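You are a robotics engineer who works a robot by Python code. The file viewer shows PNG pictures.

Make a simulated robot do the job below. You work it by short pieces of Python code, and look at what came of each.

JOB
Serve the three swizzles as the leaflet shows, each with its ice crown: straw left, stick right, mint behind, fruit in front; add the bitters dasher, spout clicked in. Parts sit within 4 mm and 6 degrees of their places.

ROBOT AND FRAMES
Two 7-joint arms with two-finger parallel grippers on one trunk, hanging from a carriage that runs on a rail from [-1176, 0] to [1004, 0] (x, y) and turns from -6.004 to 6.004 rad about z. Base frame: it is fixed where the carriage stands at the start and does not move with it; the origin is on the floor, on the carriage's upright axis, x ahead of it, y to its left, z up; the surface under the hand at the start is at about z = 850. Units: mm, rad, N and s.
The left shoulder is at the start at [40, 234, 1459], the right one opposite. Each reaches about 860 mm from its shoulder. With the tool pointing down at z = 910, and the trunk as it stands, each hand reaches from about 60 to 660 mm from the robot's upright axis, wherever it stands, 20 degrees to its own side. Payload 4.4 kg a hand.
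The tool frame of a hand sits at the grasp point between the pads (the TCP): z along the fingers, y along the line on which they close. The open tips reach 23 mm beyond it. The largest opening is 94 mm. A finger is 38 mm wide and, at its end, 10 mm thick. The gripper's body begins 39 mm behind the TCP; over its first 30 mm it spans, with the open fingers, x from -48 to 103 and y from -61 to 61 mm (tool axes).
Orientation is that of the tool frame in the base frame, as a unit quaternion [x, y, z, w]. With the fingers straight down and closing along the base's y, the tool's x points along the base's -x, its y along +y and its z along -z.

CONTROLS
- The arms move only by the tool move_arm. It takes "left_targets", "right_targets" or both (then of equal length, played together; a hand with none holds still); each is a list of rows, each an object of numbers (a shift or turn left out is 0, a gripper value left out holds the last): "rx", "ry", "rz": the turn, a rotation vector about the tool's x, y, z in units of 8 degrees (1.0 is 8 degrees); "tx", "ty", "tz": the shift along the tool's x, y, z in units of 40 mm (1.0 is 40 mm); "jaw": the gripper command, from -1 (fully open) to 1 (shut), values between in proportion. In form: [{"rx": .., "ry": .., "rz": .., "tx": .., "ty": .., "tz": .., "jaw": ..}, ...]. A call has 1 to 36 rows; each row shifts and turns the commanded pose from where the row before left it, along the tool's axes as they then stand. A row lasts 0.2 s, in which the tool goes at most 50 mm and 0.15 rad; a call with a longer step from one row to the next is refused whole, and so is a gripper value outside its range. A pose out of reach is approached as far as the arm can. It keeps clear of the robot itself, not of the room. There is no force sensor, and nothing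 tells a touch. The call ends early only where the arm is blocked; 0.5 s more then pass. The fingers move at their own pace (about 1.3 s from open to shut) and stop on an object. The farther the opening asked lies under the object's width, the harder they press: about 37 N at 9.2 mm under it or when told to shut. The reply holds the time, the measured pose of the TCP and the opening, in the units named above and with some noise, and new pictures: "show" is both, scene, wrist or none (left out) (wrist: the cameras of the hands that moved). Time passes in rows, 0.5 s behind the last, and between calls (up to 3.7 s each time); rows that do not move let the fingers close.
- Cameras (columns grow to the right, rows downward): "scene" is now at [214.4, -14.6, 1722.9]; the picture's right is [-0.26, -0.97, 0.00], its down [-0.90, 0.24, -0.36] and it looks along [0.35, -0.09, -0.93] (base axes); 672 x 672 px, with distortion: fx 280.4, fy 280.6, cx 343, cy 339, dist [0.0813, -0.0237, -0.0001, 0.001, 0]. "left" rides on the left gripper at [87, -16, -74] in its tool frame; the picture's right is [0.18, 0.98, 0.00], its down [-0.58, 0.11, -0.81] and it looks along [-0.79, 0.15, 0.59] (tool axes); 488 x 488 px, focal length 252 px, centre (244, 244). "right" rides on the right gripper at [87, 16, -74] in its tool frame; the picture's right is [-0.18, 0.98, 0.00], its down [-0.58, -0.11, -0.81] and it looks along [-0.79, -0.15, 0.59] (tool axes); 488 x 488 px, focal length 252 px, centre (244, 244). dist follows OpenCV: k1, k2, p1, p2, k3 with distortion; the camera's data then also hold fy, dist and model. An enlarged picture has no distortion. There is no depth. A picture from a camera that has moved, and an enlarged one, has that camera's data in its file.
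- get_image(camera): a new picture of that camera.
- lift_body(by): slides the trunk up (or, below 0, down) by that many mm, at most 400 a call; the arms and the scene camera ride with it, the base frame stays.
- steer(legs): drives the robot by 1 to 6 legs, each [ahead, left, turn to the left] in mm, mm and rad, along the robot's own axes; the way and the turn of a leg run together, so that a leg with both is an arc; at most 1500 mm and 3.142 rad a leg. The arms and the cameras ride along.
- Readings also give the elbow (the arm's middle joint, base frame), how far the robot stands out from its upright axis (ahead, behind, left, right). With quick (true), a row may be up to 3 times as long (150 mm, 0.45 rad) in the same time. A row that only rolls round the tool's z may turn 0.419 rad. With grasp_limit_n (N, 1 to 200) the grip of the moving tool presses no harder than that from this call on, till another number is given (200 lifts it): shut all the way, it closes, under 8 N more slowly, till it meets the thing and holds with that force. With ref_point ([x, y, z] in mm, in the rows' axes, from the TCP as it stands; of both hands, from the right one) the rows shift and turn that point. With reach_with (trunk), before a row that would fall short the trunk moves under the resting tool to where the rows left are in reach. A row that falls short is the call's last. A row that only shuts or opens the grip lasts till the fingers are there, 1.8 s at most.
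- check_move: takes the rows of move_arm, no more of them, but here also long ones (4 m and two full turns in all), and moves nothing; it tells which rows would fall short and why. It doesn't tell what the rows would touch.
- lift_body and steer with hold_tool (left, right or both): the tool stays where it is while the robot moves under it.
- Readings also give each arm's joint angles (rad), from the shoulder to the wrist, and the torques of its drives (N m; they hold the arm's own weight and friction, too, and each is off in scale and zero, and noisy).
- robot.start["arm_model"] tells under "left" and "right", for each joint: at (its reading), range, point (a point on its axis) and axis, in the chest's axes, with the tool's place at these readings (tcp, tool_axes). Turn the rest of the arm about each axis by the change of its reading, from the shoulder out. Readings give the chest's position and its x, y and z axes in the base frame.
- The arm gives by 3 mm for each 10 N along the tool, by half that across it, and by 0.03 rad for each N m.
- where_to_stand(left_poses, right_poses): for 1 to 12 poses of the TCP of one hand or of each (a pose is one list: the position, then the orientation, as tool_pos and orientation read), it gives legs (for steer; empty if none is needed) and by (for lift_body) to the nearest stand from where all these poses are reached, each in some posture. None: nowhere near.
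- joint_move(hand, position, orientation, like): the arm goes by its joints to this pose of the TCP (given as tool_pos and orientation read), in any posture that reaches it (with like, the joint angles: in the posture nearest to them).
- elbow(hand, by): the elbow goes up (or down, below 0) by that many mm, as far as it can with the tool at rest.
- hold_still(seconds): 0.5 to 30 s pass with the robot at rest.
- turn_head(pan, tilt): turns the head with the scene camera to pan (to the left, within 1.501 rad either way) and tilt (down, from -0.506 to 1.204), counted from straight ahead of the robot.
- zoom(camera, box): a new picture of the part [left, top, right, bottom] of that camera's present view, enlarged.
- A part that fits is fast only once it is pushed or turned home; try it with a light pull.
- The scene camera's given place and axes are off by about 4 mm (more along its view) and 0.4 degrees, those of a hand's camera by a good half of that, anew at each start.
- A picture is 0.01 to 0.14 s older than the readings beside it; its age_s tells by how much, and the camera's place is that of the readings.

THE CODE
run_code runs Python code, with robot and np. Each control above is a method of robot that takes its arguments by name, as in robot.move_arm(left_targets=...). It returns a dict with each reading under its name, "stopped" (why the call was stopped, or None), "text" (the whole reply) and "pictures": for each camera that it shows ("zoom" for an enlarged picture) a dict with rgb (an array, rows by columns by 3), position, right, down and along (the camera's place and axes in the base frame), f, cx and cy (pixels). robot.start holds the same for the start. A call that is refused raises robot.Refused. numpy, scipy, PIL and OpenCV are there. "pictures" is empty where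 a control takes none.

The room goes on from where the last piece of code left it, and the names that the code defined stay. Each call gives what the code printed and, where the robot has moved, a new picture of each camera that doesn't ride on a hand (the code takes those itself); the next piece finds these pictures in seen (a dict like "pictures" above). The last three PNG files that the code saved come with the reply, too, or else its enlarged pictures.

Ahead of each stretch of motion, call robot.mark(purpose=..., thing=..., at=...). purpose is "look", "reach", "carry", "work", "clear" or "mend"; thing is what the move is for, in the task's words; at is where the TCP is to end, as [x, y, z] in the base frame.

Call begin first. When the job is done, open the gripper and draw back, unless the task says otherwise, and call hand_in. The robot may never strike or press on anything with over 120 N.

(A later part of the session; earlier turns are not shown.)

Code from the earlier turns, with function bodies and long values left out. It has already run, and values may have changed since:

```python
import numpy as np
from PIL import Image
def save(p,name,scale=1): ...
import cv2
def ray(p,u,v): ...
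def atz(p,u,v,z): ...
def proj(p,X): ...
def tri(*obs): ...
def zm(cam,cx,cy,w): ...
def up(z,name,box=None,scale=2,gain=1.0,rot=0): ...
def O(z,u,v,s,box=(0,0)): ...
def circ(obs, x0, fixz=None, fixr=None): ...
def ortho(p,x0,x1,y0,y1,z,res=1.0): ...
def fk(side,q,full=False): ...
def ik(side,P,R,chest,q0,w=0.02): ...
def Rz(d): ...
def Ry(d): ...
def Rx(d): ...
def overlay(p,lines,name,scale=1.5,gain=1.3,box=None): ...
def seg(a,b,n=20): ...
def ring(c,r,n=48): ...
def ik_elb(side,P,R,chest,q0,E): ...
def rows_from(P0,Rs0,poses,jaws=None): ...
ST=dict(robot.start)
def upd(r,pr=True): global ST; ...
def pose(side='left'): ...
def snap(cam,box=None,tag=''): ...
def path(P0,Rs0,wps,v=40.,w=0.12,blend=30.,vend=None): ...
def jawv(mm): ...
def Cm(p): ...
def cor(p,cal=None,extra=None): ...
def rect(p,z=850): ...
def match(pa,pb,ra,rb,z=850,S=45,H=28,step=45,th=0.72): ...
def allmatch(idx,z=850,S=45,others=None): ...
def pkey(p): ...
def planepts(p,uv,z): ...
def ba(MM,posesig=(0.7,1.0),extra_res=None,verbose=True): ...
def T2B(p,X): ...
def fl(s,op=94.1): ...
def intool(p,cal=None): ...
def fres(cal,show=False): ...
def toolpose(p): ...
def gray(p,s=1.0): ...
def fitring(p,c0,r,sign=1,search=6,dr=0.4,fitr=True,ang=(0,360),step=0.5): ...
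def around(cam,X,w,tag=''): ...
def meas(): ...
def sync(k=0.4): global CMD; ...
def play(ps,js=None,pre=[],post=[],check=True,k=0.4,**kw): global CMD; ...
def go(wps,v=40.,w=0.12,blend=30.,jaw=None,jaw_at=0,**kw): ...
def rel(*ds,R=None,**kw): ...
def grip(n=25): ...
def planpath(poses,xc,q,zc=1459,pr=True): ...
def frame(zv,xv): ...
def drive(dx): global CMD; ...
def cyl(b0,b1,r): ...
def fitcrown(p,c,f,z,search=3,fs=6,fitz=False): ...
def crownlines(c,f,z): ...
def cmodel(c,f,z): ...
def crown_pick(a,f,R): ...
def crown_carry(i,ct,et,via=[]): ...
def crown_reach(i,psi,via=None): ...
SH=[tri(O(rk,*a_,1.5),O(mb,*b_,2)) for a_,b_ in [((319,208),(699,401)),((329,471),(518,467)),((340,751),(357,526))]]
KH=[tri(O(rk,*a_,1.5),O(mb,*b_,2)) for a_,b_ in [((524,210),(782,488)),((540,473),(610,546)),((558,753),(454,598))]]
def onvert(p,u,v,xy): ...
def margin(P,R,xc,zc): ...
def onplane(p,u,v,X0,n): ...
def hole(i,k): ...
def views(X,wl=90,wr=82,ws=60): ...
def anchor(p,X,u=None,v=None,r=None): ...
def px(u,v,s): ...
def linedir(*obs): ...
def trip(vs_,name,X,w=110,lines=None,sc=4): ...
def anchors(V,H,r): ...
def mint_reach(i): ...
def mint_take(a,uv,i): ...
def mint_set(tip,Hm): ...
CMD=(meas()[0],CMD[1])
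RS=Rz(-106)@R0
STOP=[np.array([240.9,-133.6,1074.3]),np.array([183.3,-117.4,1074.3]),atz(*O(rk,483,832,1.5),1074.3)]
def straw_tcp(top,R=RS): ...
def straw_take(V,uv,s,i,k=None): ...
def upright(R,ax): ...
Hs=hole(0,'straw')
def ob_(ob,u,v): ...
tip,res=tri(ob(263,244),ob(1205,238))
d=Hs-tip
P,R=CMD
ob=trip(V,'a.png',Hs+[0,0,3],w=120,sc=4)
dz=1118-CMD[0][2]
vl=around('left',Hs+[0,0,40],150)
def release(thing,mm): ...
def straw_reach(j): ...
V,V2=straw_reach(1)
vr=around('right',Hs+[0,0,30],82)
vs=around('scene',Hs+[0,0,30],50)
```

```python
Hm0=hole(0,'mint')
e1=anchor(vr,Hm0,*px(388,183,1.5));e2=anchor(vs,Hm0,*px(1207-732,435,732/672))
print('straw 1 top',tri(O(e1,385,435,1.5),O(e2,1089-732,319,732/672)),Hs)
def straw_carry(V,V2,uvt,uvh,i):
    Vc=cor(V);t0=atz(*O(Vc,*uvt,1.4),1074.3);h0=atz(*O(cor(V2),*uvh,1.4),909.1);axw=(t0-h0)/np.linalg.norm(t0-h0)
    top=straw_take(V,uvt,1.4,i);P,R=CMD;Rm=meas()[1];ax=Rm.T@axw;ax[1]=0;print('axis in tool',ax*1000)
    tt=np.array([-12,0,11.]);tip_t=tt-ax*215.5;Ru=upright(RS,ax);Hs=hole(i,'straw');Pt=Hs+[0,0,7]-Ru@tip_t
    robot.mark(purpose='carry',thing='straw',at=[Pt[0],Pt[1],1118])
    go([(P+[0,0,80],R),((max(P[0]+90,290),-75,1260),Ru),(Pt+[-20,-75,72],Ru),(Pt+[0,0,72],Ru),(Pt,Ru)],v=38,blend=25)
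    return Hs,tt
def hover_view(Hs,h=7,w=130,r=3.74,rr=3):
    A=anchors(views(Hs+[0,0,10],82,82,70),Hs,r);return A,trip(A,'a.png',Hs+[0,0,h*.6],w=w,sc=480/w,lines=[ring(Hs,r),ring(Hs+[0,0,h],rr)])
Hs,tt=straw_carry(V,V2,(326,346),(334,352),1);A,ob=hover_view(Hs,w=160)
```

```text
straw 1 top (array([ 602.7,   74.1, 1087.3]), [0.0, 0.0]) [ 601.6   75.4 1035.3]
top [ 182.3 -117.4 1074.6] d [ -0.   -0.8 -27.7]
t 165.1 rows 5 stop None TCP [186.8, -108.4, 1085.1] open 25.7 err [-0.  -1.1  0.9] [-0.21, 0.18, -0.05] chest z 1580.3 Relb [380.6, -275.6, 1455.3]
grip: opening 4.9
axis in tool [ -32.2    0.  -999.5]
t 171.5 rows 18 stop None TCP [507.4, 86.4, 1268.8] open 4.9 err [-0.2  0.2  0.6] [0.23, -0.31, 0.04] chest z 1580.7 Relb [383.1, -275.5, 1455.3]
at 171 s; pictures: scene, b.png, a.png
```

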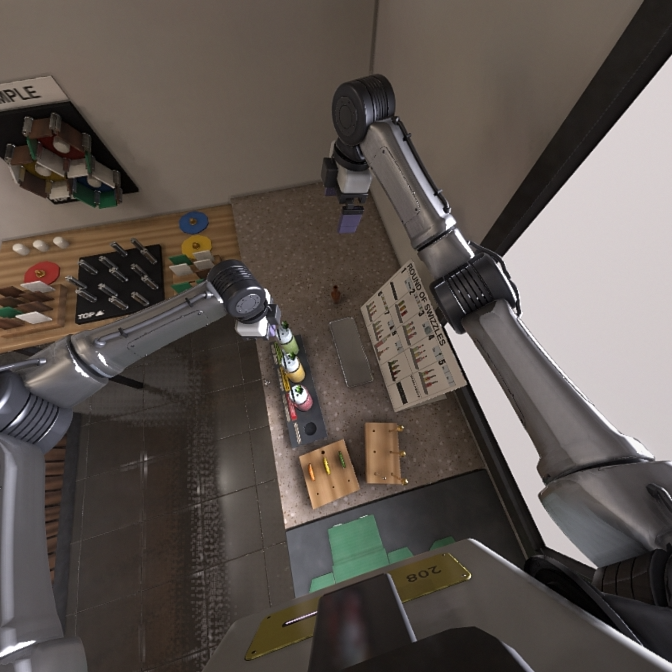

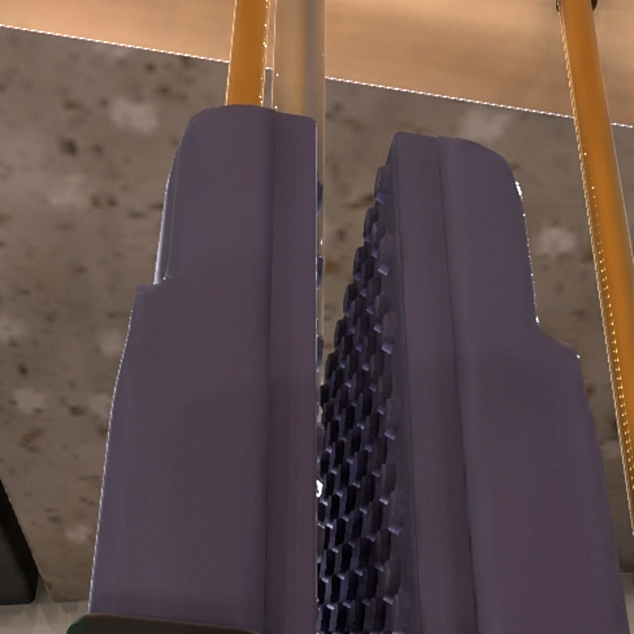

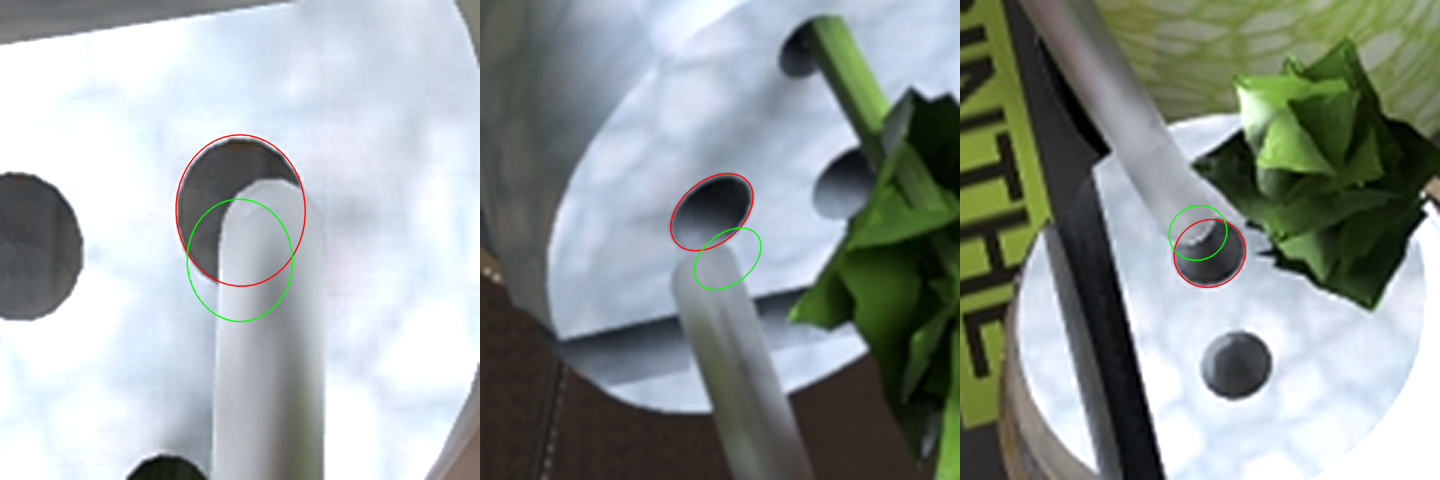

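```python
tip,res=tri(ob(273,240),ob(705,277),ob(1187,217));print(tip-Hs,res);d=Hs-tip
P,R=CMD
play([(P+[d[0]*.6,d[1]*.6,-1.5],R),(P+[d[0],d[1],(d[2]+2.5)*.75],R),(P+[d[0],d[1],d[2]+2.5],R)],k=0.1)
A,ob=hover_view(Hs,h=2.5,w=120)
```

```text
[1.9 0.9 7.5] [0.1, 0.2, 0.3]
t 172.4 rows 3 stop None TCP [504.0, 84.1, 1264.8] open 4.9 err [-0.7 -0.7  1.2] [0.15, -0.15, -0.03] chest z 1580.7 Relb [383.1, -275.5, 1455.3]
weak hole fit scene 0.44
at 172 s; pictures: scene, a.png
```

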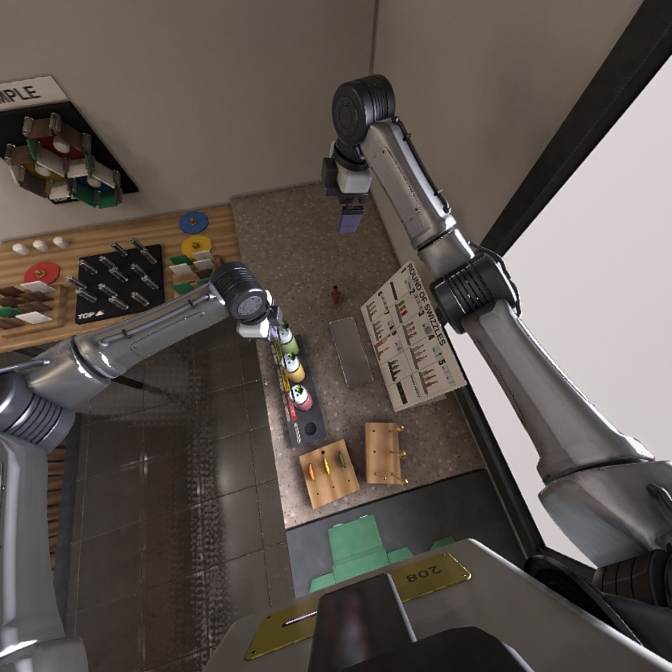

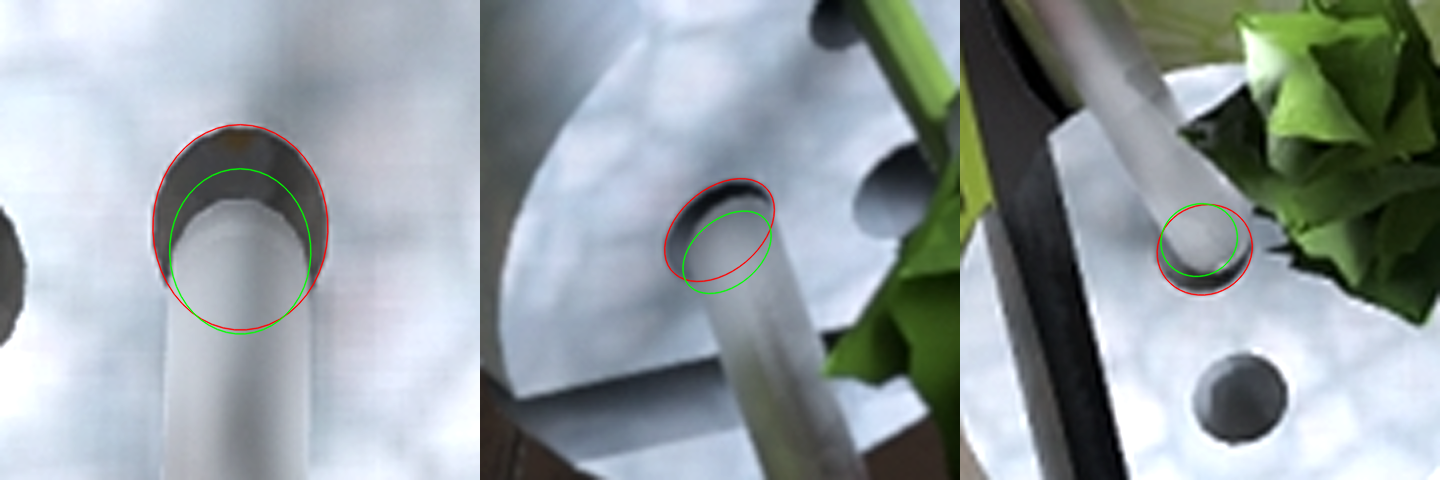

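```python
def enter(tip,Hs,depth=12):
    d=Hs-tip;print('tip',-d);P,R=CMD
    play([(P+[d[0],d[1],-.7],R),(P+[d[0],d[1],d[2]+.5],R),(P+[d[0],d[1],d[2]-1.5],R),(P+[d[0],d[1],d[2]-5.5],R),(P+[d[0],d[1],d[2]-depth],R)],k=0.1)
    V=views(Hs+[0,0,10],82,82,70);trip(V,'a.png',Hs+[0,0,3],w=120,sc=4)
tip,res=tri(ob(240,279),ob(722,238),ob(1207,241));print(res);enter(tip,Hs)
print('top rel hole',CMD[0]+CMD[1]@tt-Hs)
```

```text
[0.3, 0.3, 0.3]
tip [ 0.  -0.8  2. ]
t 173.8 rows 5 stop None TCP [505.7, 85.2, 1251.2] open 4.9 err [ 0.5 -0.1  1.3] [0.16, -0.14, -0.03] chest z 1580.7 Relb [383.1, -275.5, 1455.3]
top rel hole [ -2.   -0.1 203.9]
at 174 s; pictures: scene, a.png
```

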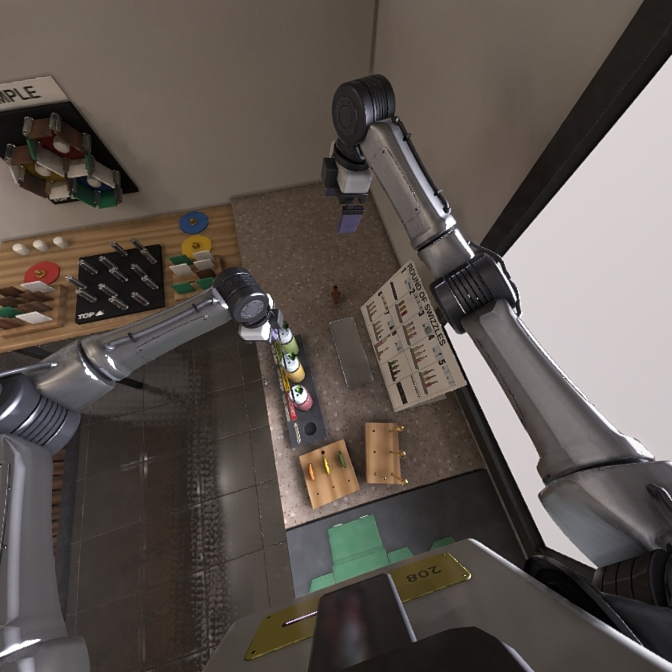

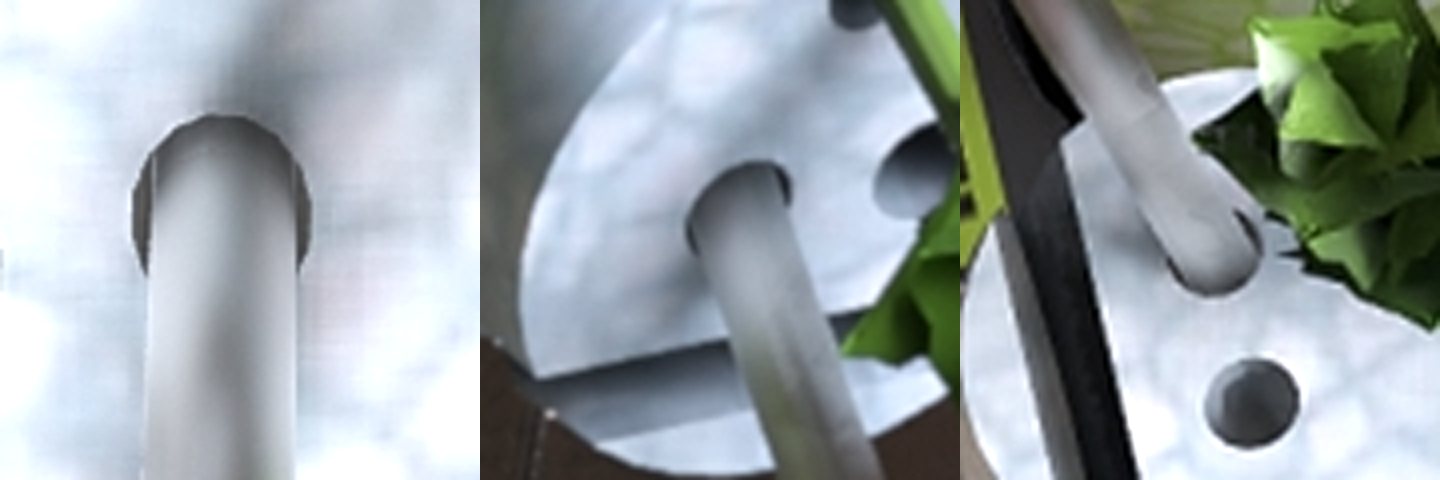

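```python
def slide(tt,Hs,zt):
    o=CMD[0]+CMD[1]@tt-Hs;dz=zt-CMD[0][2];rel((o[0]*dz/o[2],o[1]*dz/o[2],dz),v=16,k=0.3)
slide(tt,Hs,1117)
release('straw',26)
V,V2=straw_reach(2)
vr=around('right',Hs+[0,0,30],90);vs=around('scene',Hs+[0,0,30],50)
Image.fromarray(np.hstack([cv2.resize(p['rgb'],(600,600),interpolation=cv2.INTER_CUBIC) for p in (vr,vs)])).point(lambda v:min(255,int(v*1.3))).save('b.png')
```

```text
t 176.5 rows 11 stop None TCP [506.9, 86.1, 1117.4] open 4.9 err [-0.7 -0.7  0.2] [0.15, -0.12, 0.01] chest z 1581.2 Relb [383.1, -275.5, 1455.3]
t 181.1 rows 14 stop None TCP [127.7, -89.2, 1113.0] open 25.6 err [-1.1  1.1  0.6] [-0.39, 0.14, 0.07] chest z 1581.1 Relb [383.1, -275.5, 1455.3]
at 181 s; pictures: scene, a.png, b.png
```

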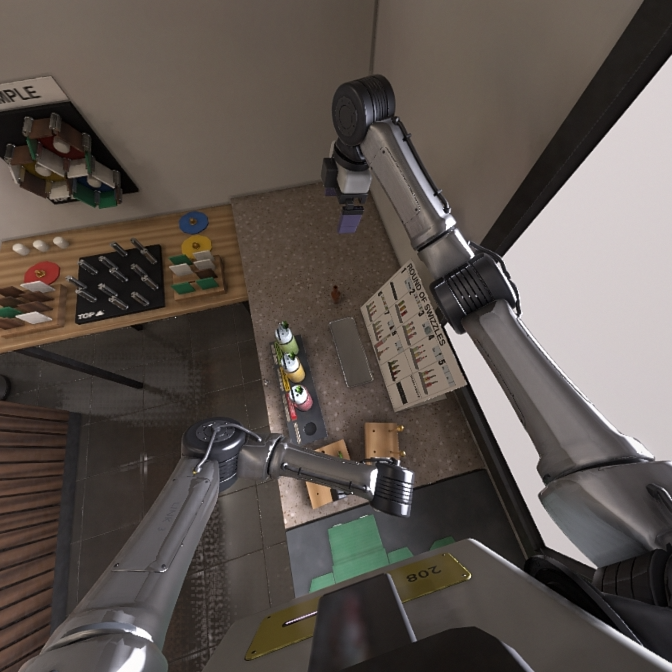

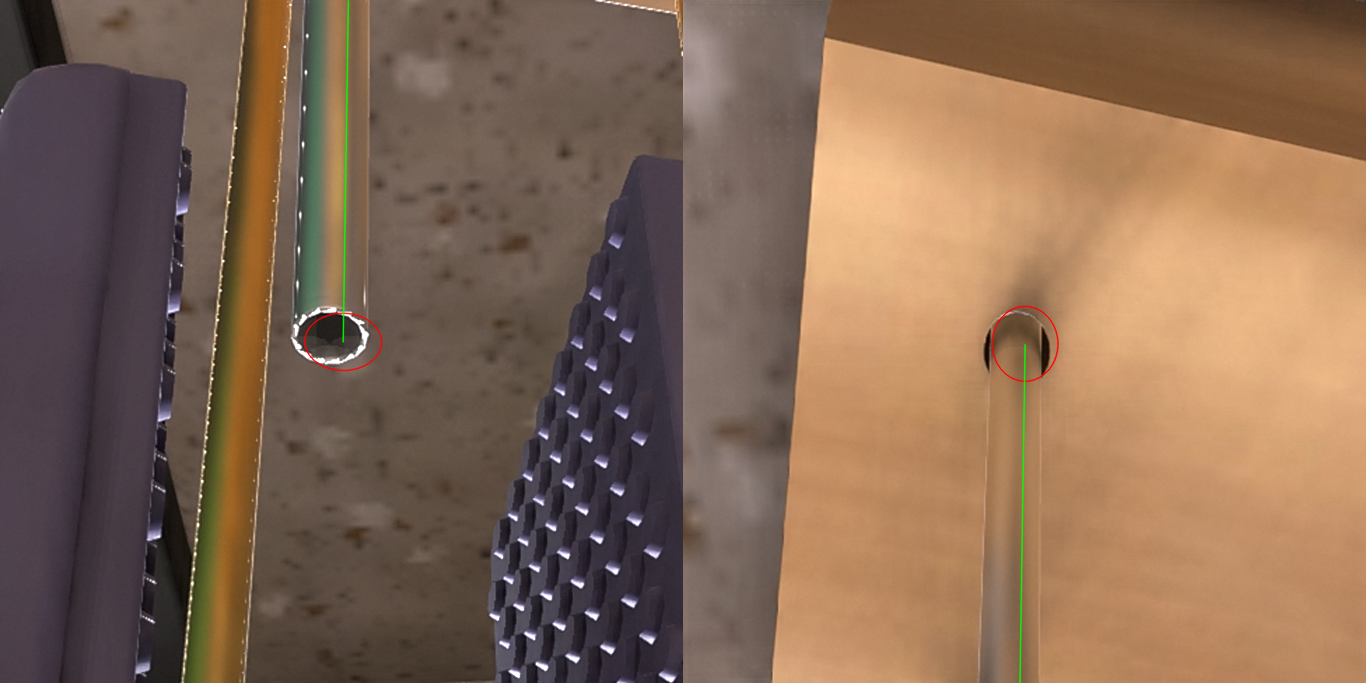

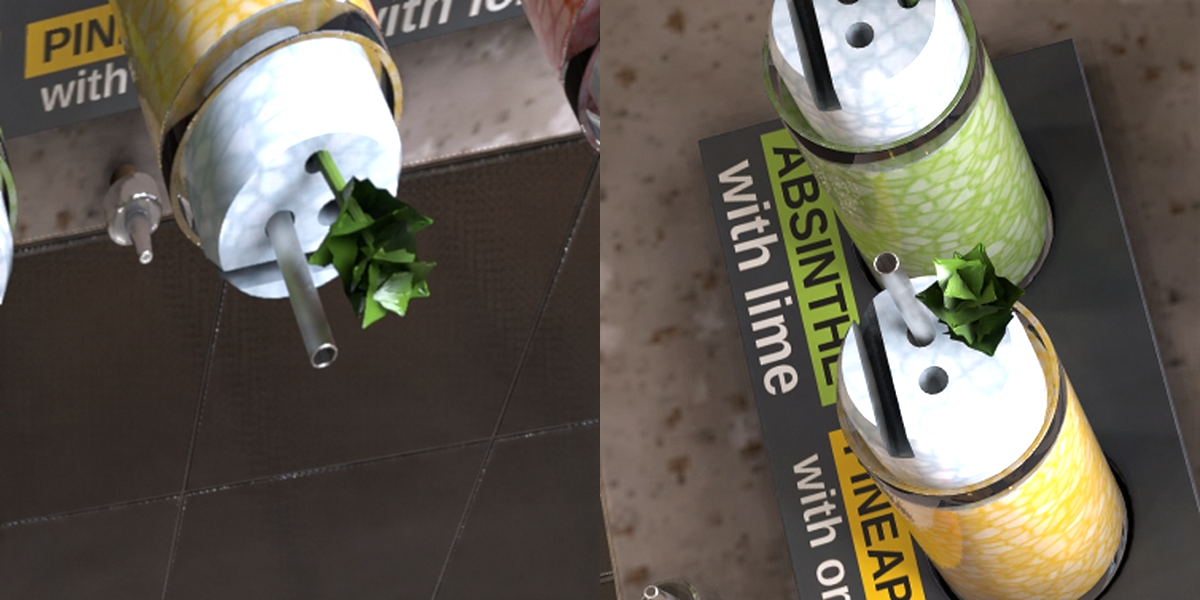

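```python
Hs,tt=straw_carry(V,V2,(330,335),(334,350),2);A,ob=hover_view(Hs,w=160)
```

```text
top [ 124.9 -100.2 1074.4] d [ -0.1  -0.9 -27.3]
t 182.3 rows 5 stop None TCP [129.2, -89.1, 1085.4] open 25.6 err [0.3 1.2 0.5] [-0.21, 0.04, 0.02] chest z 1581.1 Relb [383.1, -275.5, 1455.3]
grip: opening 4.7
axis in tool [ -24.3    0.  -999.7]
t 188.3 rows 17 stop None TCP [403.8, 80.1, 1269.7] open 4.7 err [-0.2 -0.6  1.2] [0.09, 0.13, 0.01] chest z 1580.8 Relb [383.1, -275.5, 1455.3]
weak hole fit scene 0.41
at 188 s; pictures: scene, b.png, a.png
```

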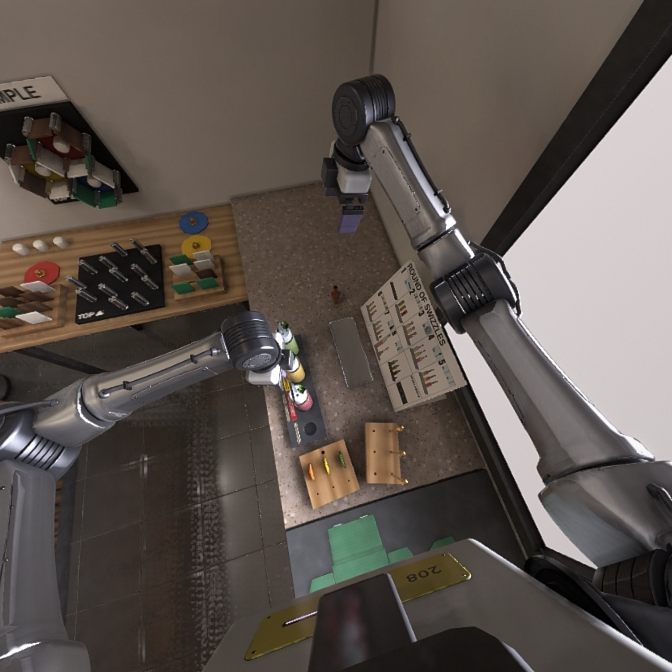

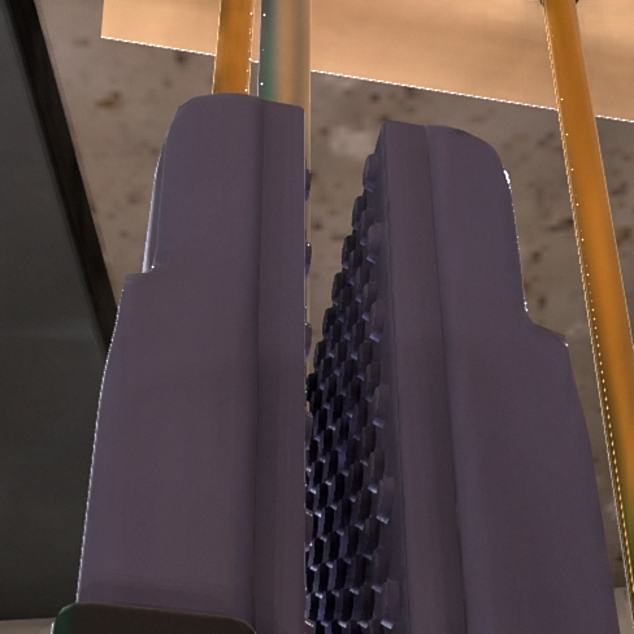

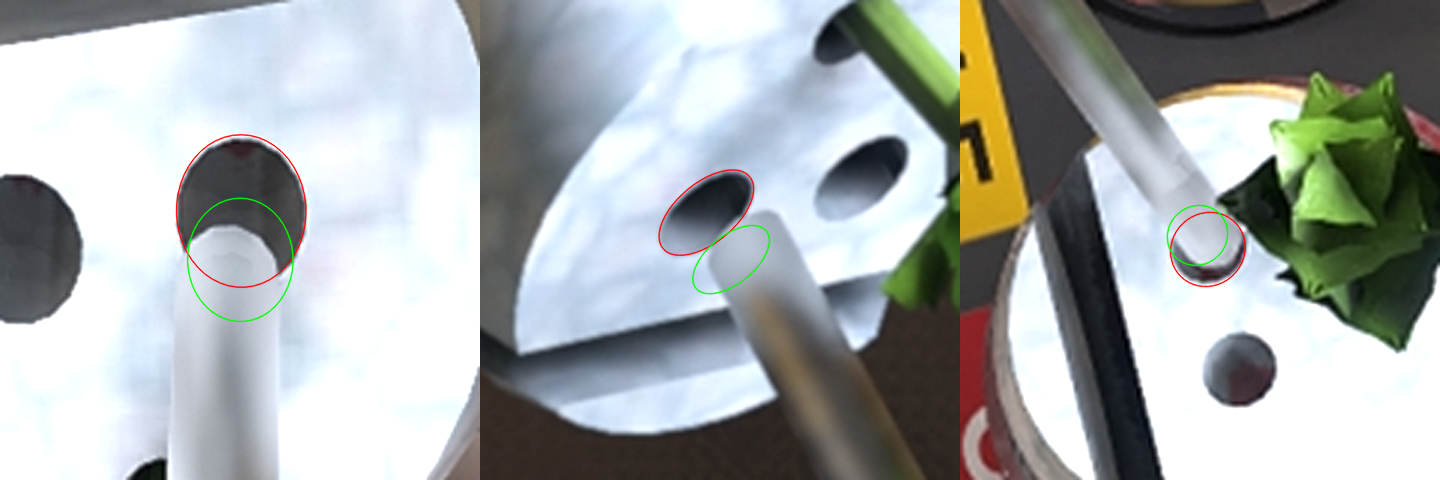

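```python
def closer(tip,Hs,h=2.5,**kw):
    d=Hs-tip;print('tip',-d);P,R=CMD
    play([(P+[d[0]*.6,d[1]*.6,(d[2]+h)*.3],R),(P+[d[0],d[1],(d[2]+h)*.75],R),(P+[d[0],d[1],d[2]+h],R)],k=0.1)
    return hover_view(Hs,h=h,w=120,**kw)
tip,res=tri(ob(226,285),ob(746,245),ob(1208,240));print(res);A,ob=closer(tip,Hs)
```

```text
[0.1, 0.1, 0.1]
tip [-0.9 -1.1  7.1]
t 189.2 rows 3 stop None TCP [406.0, 80.0, 1263.6] open 4.7 err [ 0.8 -1.6  0.2] [0.05, 0.09, -0.01] chest z 1580.8 Relb [383.1, -275.5, 1455.3]
weak hole fit scene 0.34
at 189 s; pictures: scene, a.png
```

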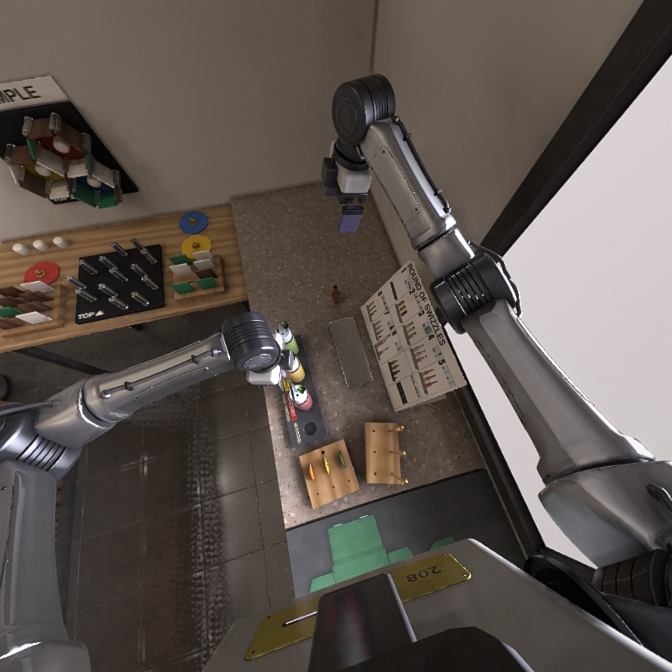

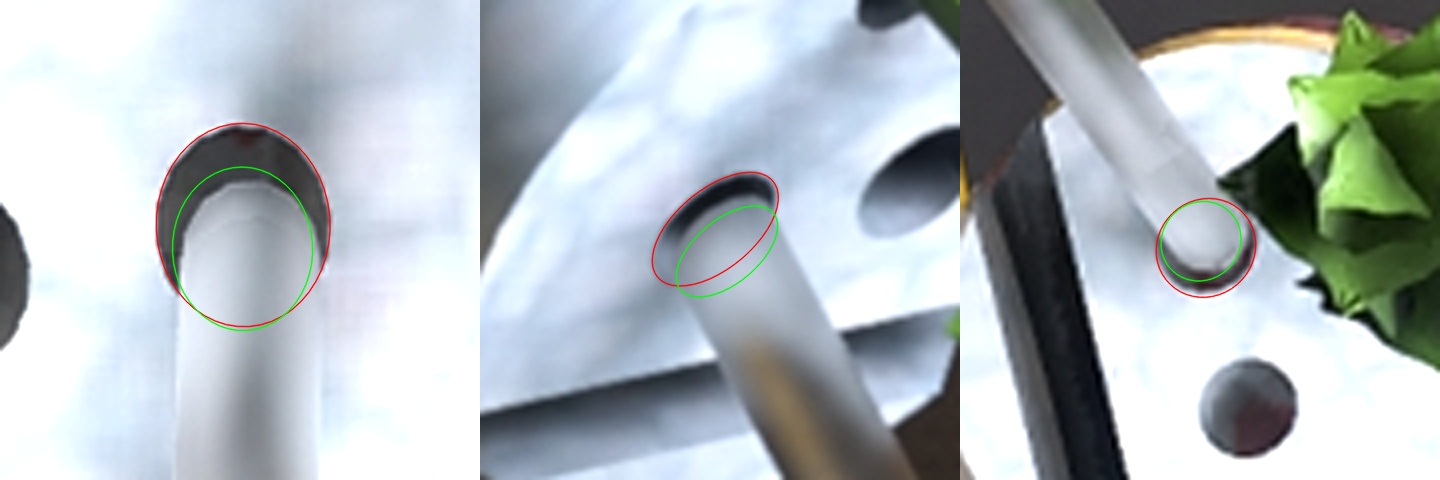

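```python
tip,res=tri(ob(251,262),ob(725,243),ob(1204,236));print(res);enter(tip,Hs)
print('top rel hole',CMD[0]+CMD[1]@tt-Hs)
Sr=around('scene',(170,-160,1050),70);up(Sr,'b.png',scale=1.5)
```

```text
[0.1, 0.1, 0.1]
tip [ 0.3 -0.5  2.4]
t 190.6 rows 5 stop None TCP [404.6, 81.5, 1251.6] open 4.7 err [ 0.2 -0.4  1.6] [0.04, 0.09, -0.04] chest z 1580.8 Relb [383.1, -275.5, 1455.3]
top rel hole [  0.6   1.1 204.2]
at 191 s; pictures: scene, a.png, b.png
```

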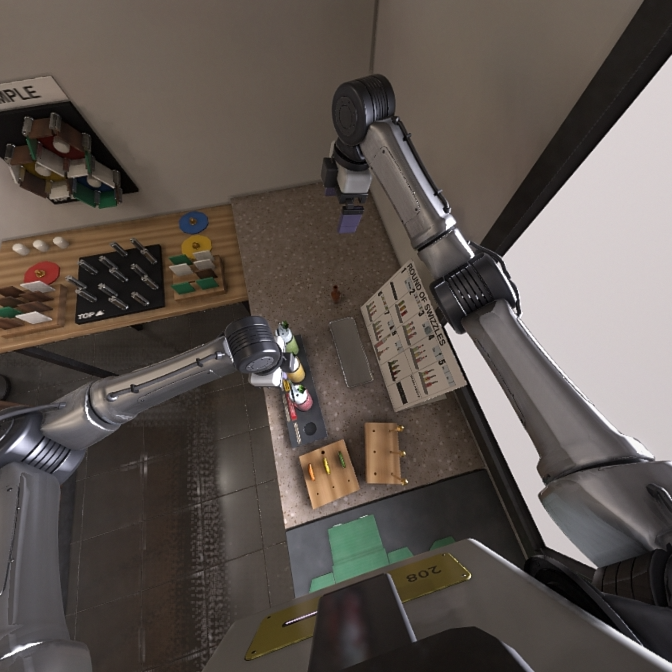

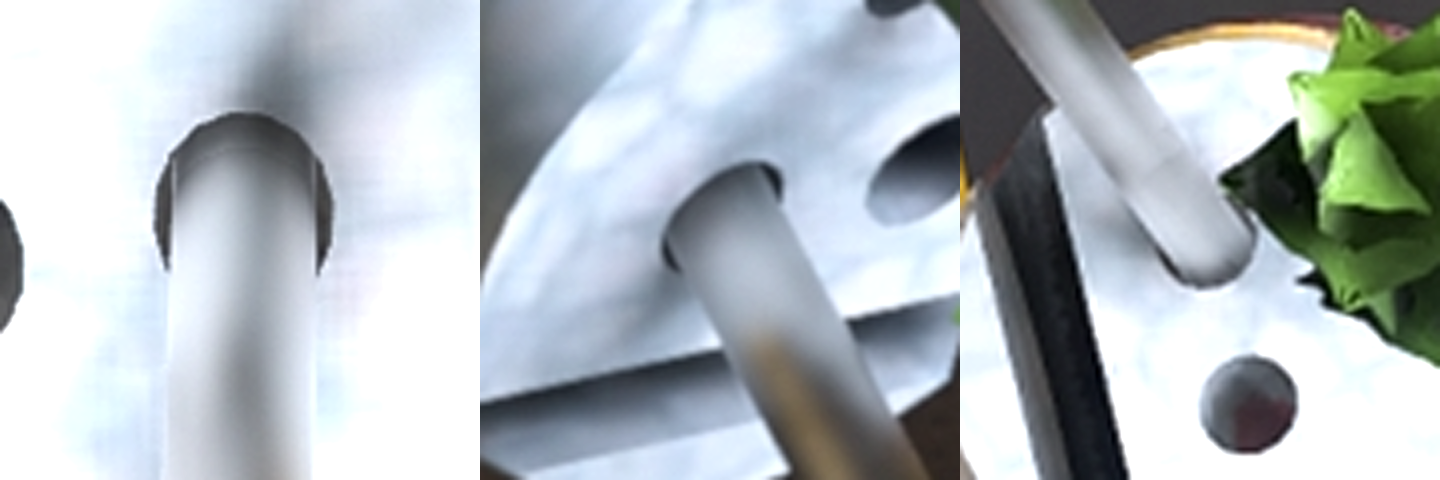

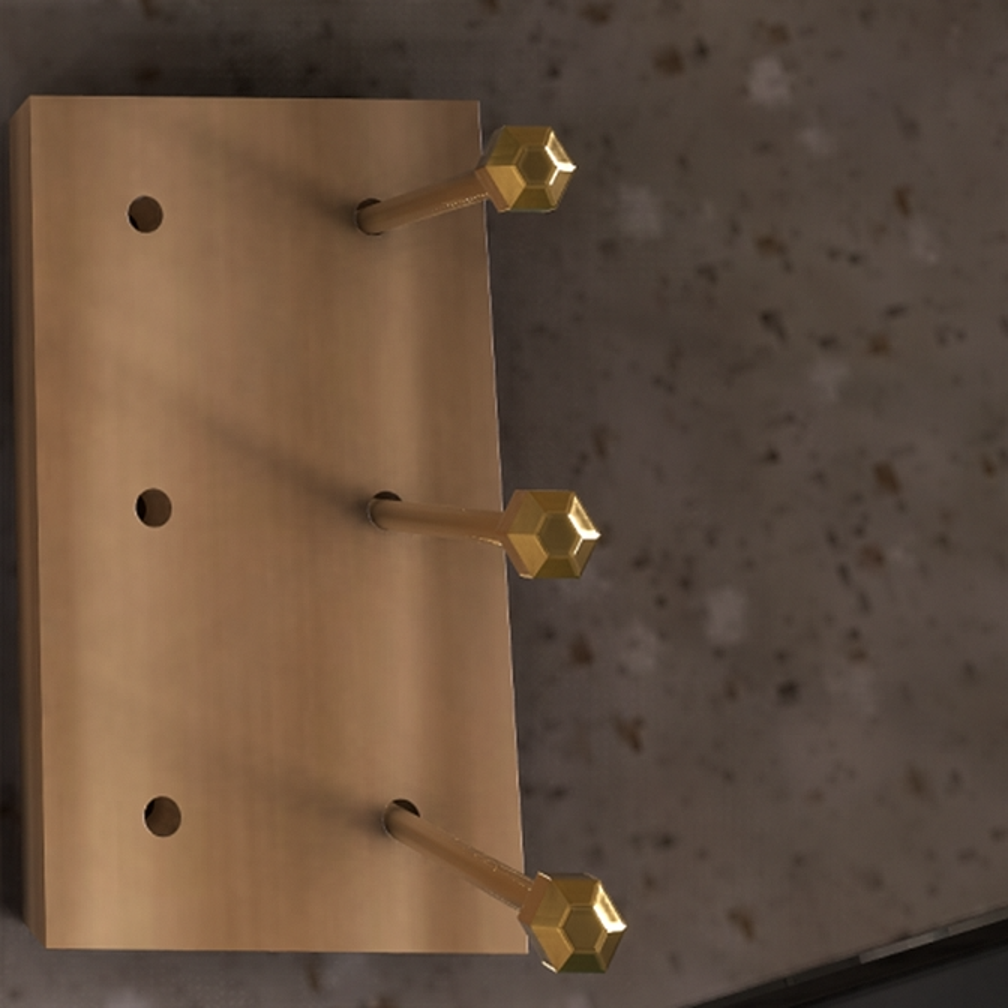

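```python
slide(tt,Hs,1117)
release('straw',32)
sr=cor(Sr);ZS=1102.8
KT=[atz(*O(sr,*q_,1.5),ZS) for q_ in [(541,166),(564,535),(591,927)]];print(KT,[k_-h_[0] for k_,h_ in zip(KT,KH)])
KG=np.array([-6,0,5.])
def stick_reach(j):
    P,R=CMD;Pt=KT[j]-RS@KG
    robot.mark(purpose='reach',thing='stick',at=Pt.tolist())
    go([((P[0],P[1],1175),R),(Pt+[15,20,75],RS),(Pt+[0,0,60],RS),(Pt+[0,0,33],RS)],v=42,blend=25)
    V=around('left',KT[j]-[0,0,8],90);V2=around('left',KH[j][0],82)
    i1=overlay(cor(V),[ring(KT[j],4),seg(KH[j][0],KT[j])],None,scale=1.4);i2=overlay(cor(V2),[ring(KH[j][0],3.8),seg(KH[j][0],KT[j])],None,scale=1.4)
    Image.fromarray(np.hstack([i1,i2])).save('a.png');print(ST['left_joint angles'],ST['left_elbow']);return V,V2
V,V2=stick_reach(0)
```

```text
t 193.3 rows 11 stop None TCP [404.3, 80.5, 1118.0] open 4.7 err [ 0.  -0.2  0.8] [0.01, 0.05, 0.03] chest z 1580.8 Relb [383.1, -275.5, 1455.3]
[array([ 224.7, -175.5, 1102.8]), array([ 167. , -159.1, 1102.8]), array([ 109.4, -143.1, 1102.8])] [array([ -3.6,   2. , 193.9]), array([ -3.8,   2.1, 193.5]), array([ -3.7,   1.9, 193.5])]
t 197.0 rows 12 stop None TCP [227.6, -170.0, 1141.1] open 32.1 err [ 0.6 -0.2 -0.3] [0.25, -0.04, 0.03] chest z 1580.1 Relb [379.9, -277.6, 1455.2]
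[0.764, -0.141, -1.712, 1.621, 0.775, -1.616, -0.045] [279.8, 147.8, 1310.1]
at 197 s; pictures: scene, a.png
```

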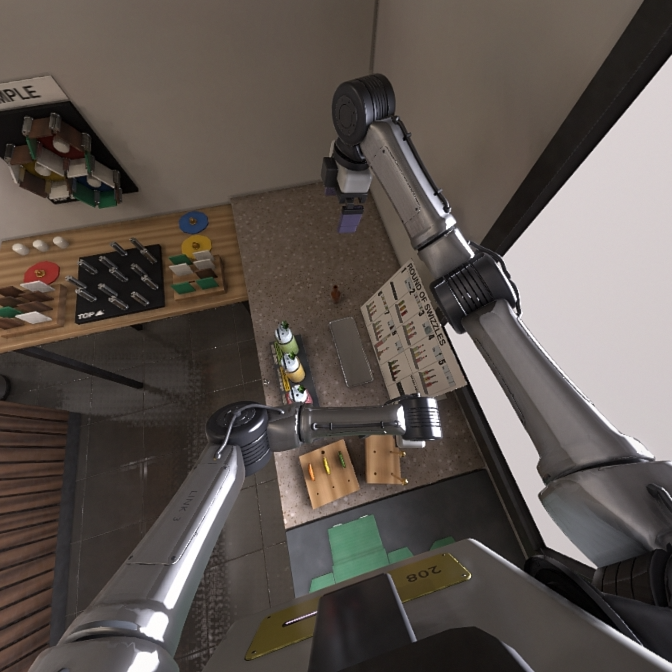

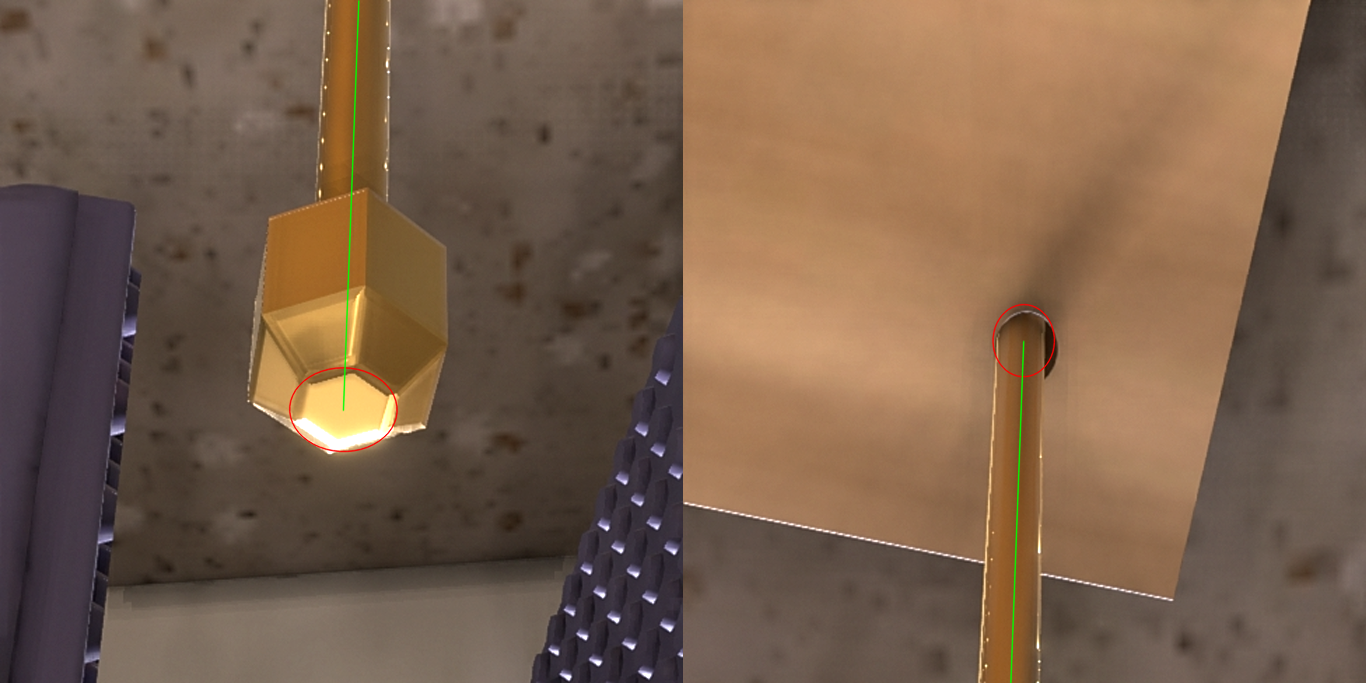

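```python
LS=244.
def stick_carry(V,V2,uvt,uvh,i):
    Vc=cor(V);Pa,Ra_=toolpose(V);dzn=(Pa[2]-CMD[0][2])*.6
    t0=atz(*O(Vc,*uvt,1.4),ZS+dzn);h0=atz(*O(cor(V2),*uvh,1.4),909.1+dzn)
    yv=Ra_[:,1];t1=t0+yv*((h0-t0)@yv);axw=(t1-h0)/np.linalg.norm(t1-h0)
    d=t1-CMD[1]@KG-Pa;print('top',t0,'d',d)
    rel((d[0],d[1],-8),d,v=14,blend=4);grip(18)
    P,R=CMD;Rm=meas()[1];ax=Rm.T@axw;ax[1]=0;print('axis in tool',ax*1000)
    tip_t=KG-ax*LS;Ru=upright(RS,ax);Hs=hole(i,'stick');Pt=Hs+[0,0,9]-Ru@tip_t
    robot.mark(purpose='carry',thing='stick',at=[Pt[0],Pt[1],1121])
    go([(P+[0,0,75],R),((max(P[0]+90,290),-85,1275),Ru),(Pt+[-25,-70,68],Ru),(Pt+[0,0,68],Ru),(Pt,Ru)],v=38,blend=25)
    return Hs
Hs=stick_carry(V,V2,(345,411),(342,347),0);A,ob=hover_view(Hs,h=9,w=180,rr=2.75)
```

```text
top [ 224.9 -176.  1102.3] d [  4.3  -1.6 -32.6]
t 198.6 rows 5 stop None TCP [232.0, -171.4, 1108.1] open 32.1 err [0.8 0.5 0.3] [0.11, -0.04, 0.0] chest z 1580.1 Relb [379.9, -277.6, 1455.2]
grip: opening 14.8
axis in tool [  10.1    0.  -999.9]
t 204.1 rows 19 stop None TCP [590.2, 80.0, 1292.6] open 14.8 err [-0.4 -0.4 -0.5] [0.0, 0.02, -0.0] chest z 1578.9 Relb [385.8, -274.1, 1453.6]
at 204 s; pictures: scene, a.png
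```

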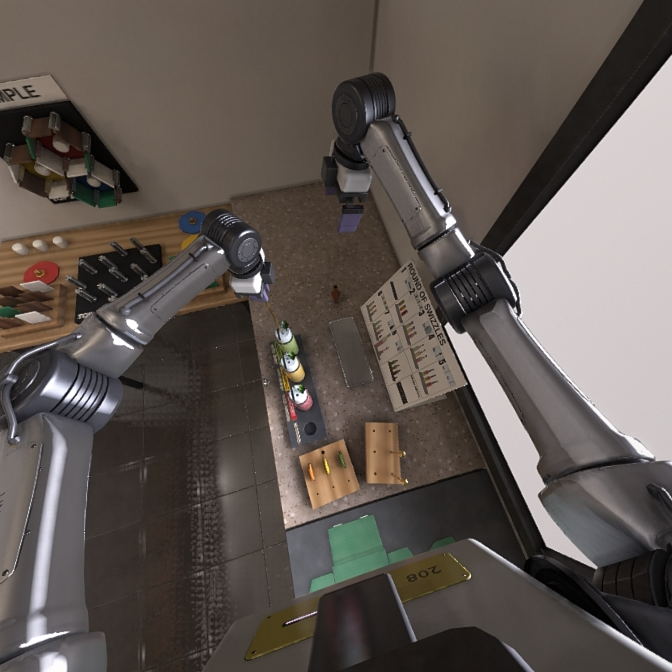

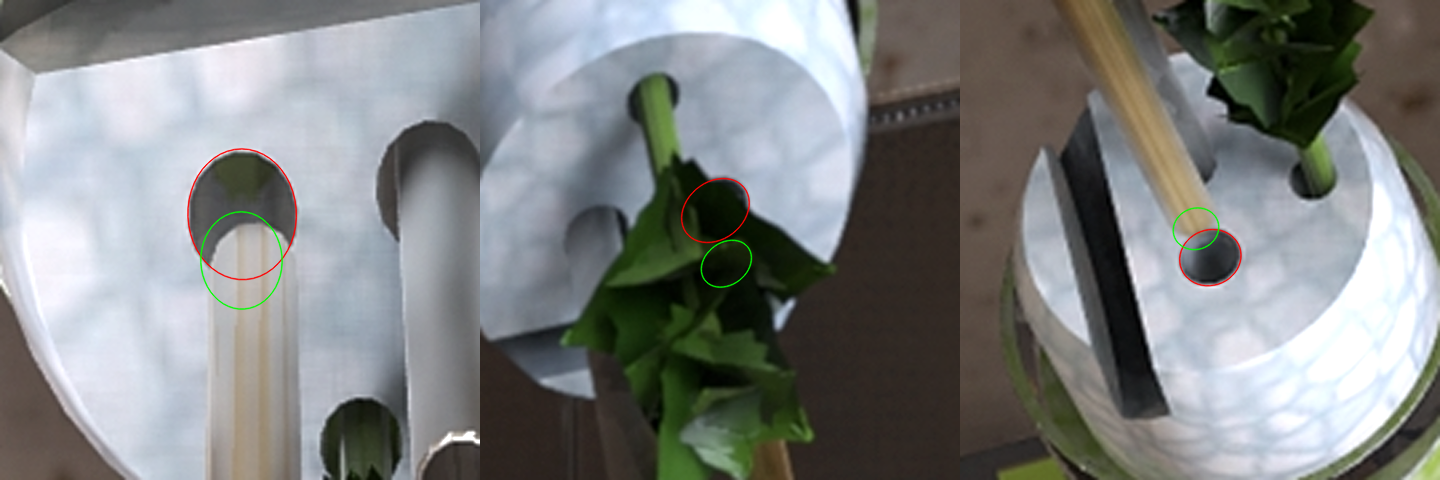

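```python
tip,res=tri(ob(254,274),ob(1193,213));print(res, 'len',np.linalg.norm(CMD[0]+CMD[1]@KG-tip));A,ob=closer(tip,Hs)
```

```text
[0.1, 0.1] len 241.53977160718145
tip [ 0.9 -0.3 11.3]
t 205.2 rows 3 stop None TCP [588.9, 81.1, 1284.8] open 14.8 err [-0.5 -0.5  0.7] [-0.04, -0.04, -0.01] chest z 1578.9 Relb [385.8, -274.1, 1453.6]
at 205 s; pictures: scene, a.png
```

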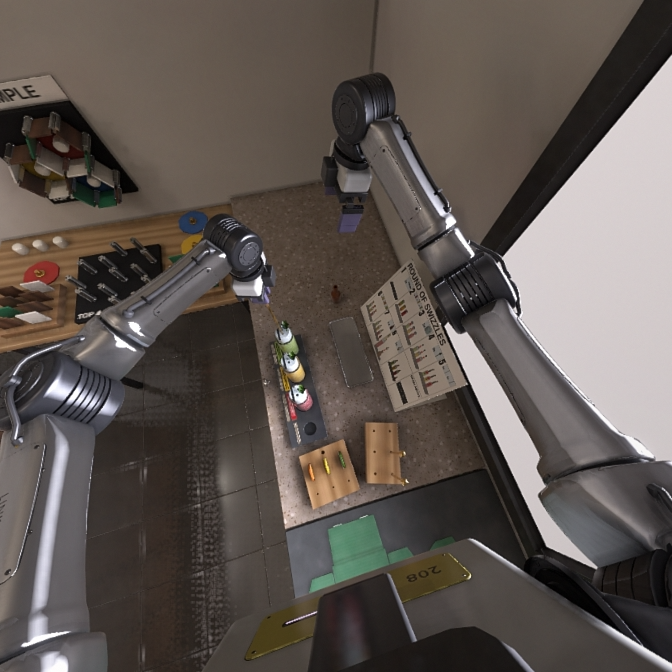

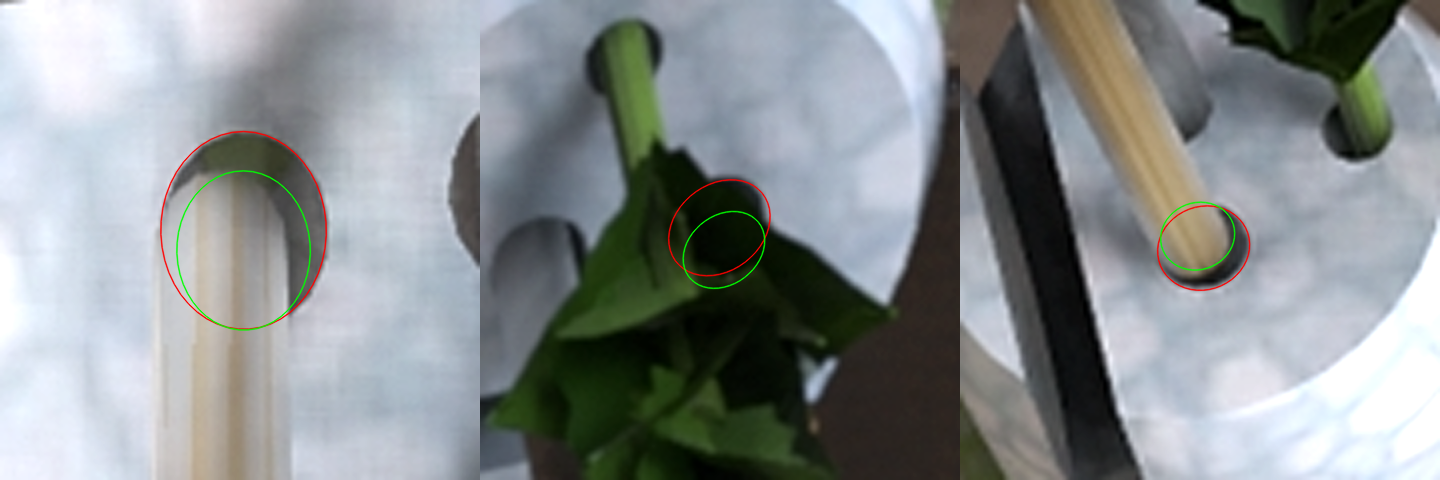

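```python
tip,res=tri(ob(222,250),ob(1194,240));print(res);enter(tip,Hs)
print('top rel hole',CMD[0]+CMD[1]@KG-Hs)
```

```text
[0.1, 0.1]
tip [-0.8  0.3  3.5]
t 206.5 rows 5 stop None TCP [590.6, 80.5, 1269.2] open 14.8 err [ 0.7 -0.2 -0. ] [0.05, -0.02, 0.01] chest z 1578.9 Relb [385.8, -274.1, 1453.6]
top rel hole [ -0.2  -0.3 228.6]
at 207 s; pictures: scene, a.png
```

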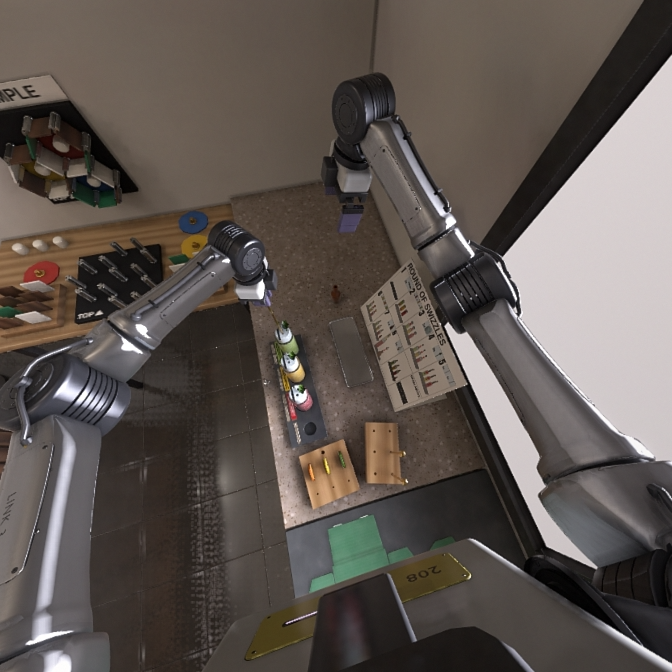

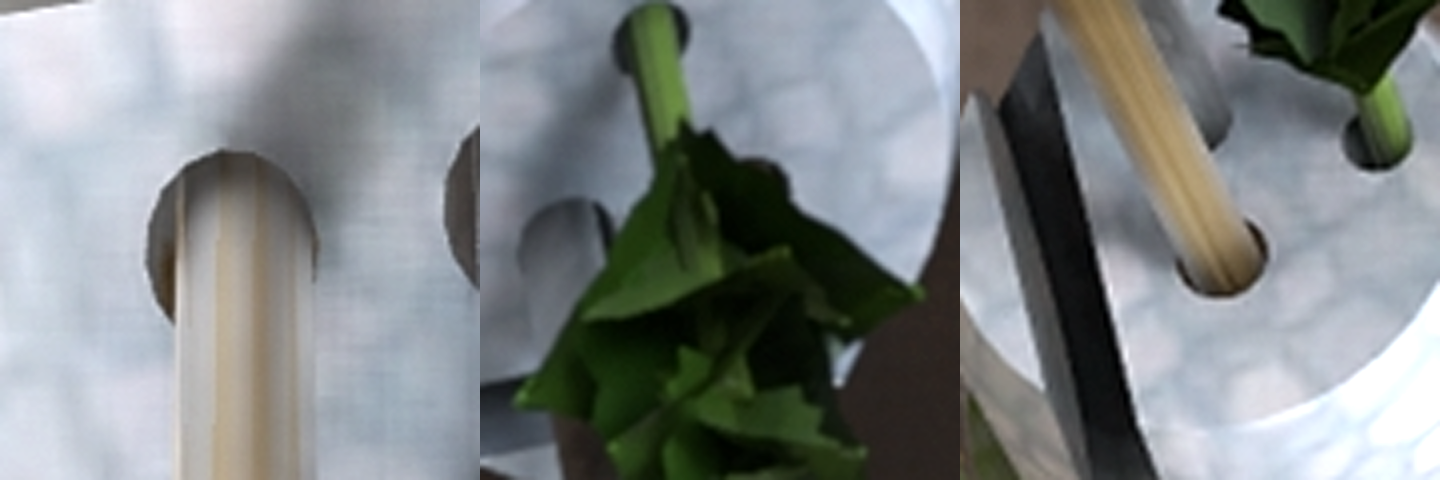

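```python
slide(KG,Hs,1121.5)
r1=around('right',Hs+[0,0,50],90)
release('stick',32)
r2=around('right',Hs+[0,0,50],90)
V,V2=stick_reach(1)
vr=around('right',Hs+[0,0,50],90);vs=around('scene',Hs+[0,0,30],50)
Image.fromarray(np.hstack([cv2.resize(p['rgb'],(488,488),interpolation=cv2.INTER_CUBIC) for p in (r1,vr,vs)])).point(lambda v:min(255,int(v*1.3))).save('b.png')
```

```text
t 209.4 rows 12 stop None TCP [590.6, 79.6, 1121.4] open 14.8 err [ 0.4 -0.  -0.6] [0.01, 0.03, 0.01] chest z 1580.9 Relb [378.9, -275.9, 1451.1]
t 214.3 rows 16 stop None TCP [168.8, -154.1, 1140.5] open 31.7 err [ 0.5 -0.7 -0.8] [0.15, -0.2, -0.03] chest z 1579.3 Relb [382.7, -276.2, 1450.6]
[0.684, -0.119, -1.766, 1.751, 0.695, -1.681, 0.059] [260.2, 157.5, 1289.0]
at 214 s; pictures: scene, a.png, b.png
```

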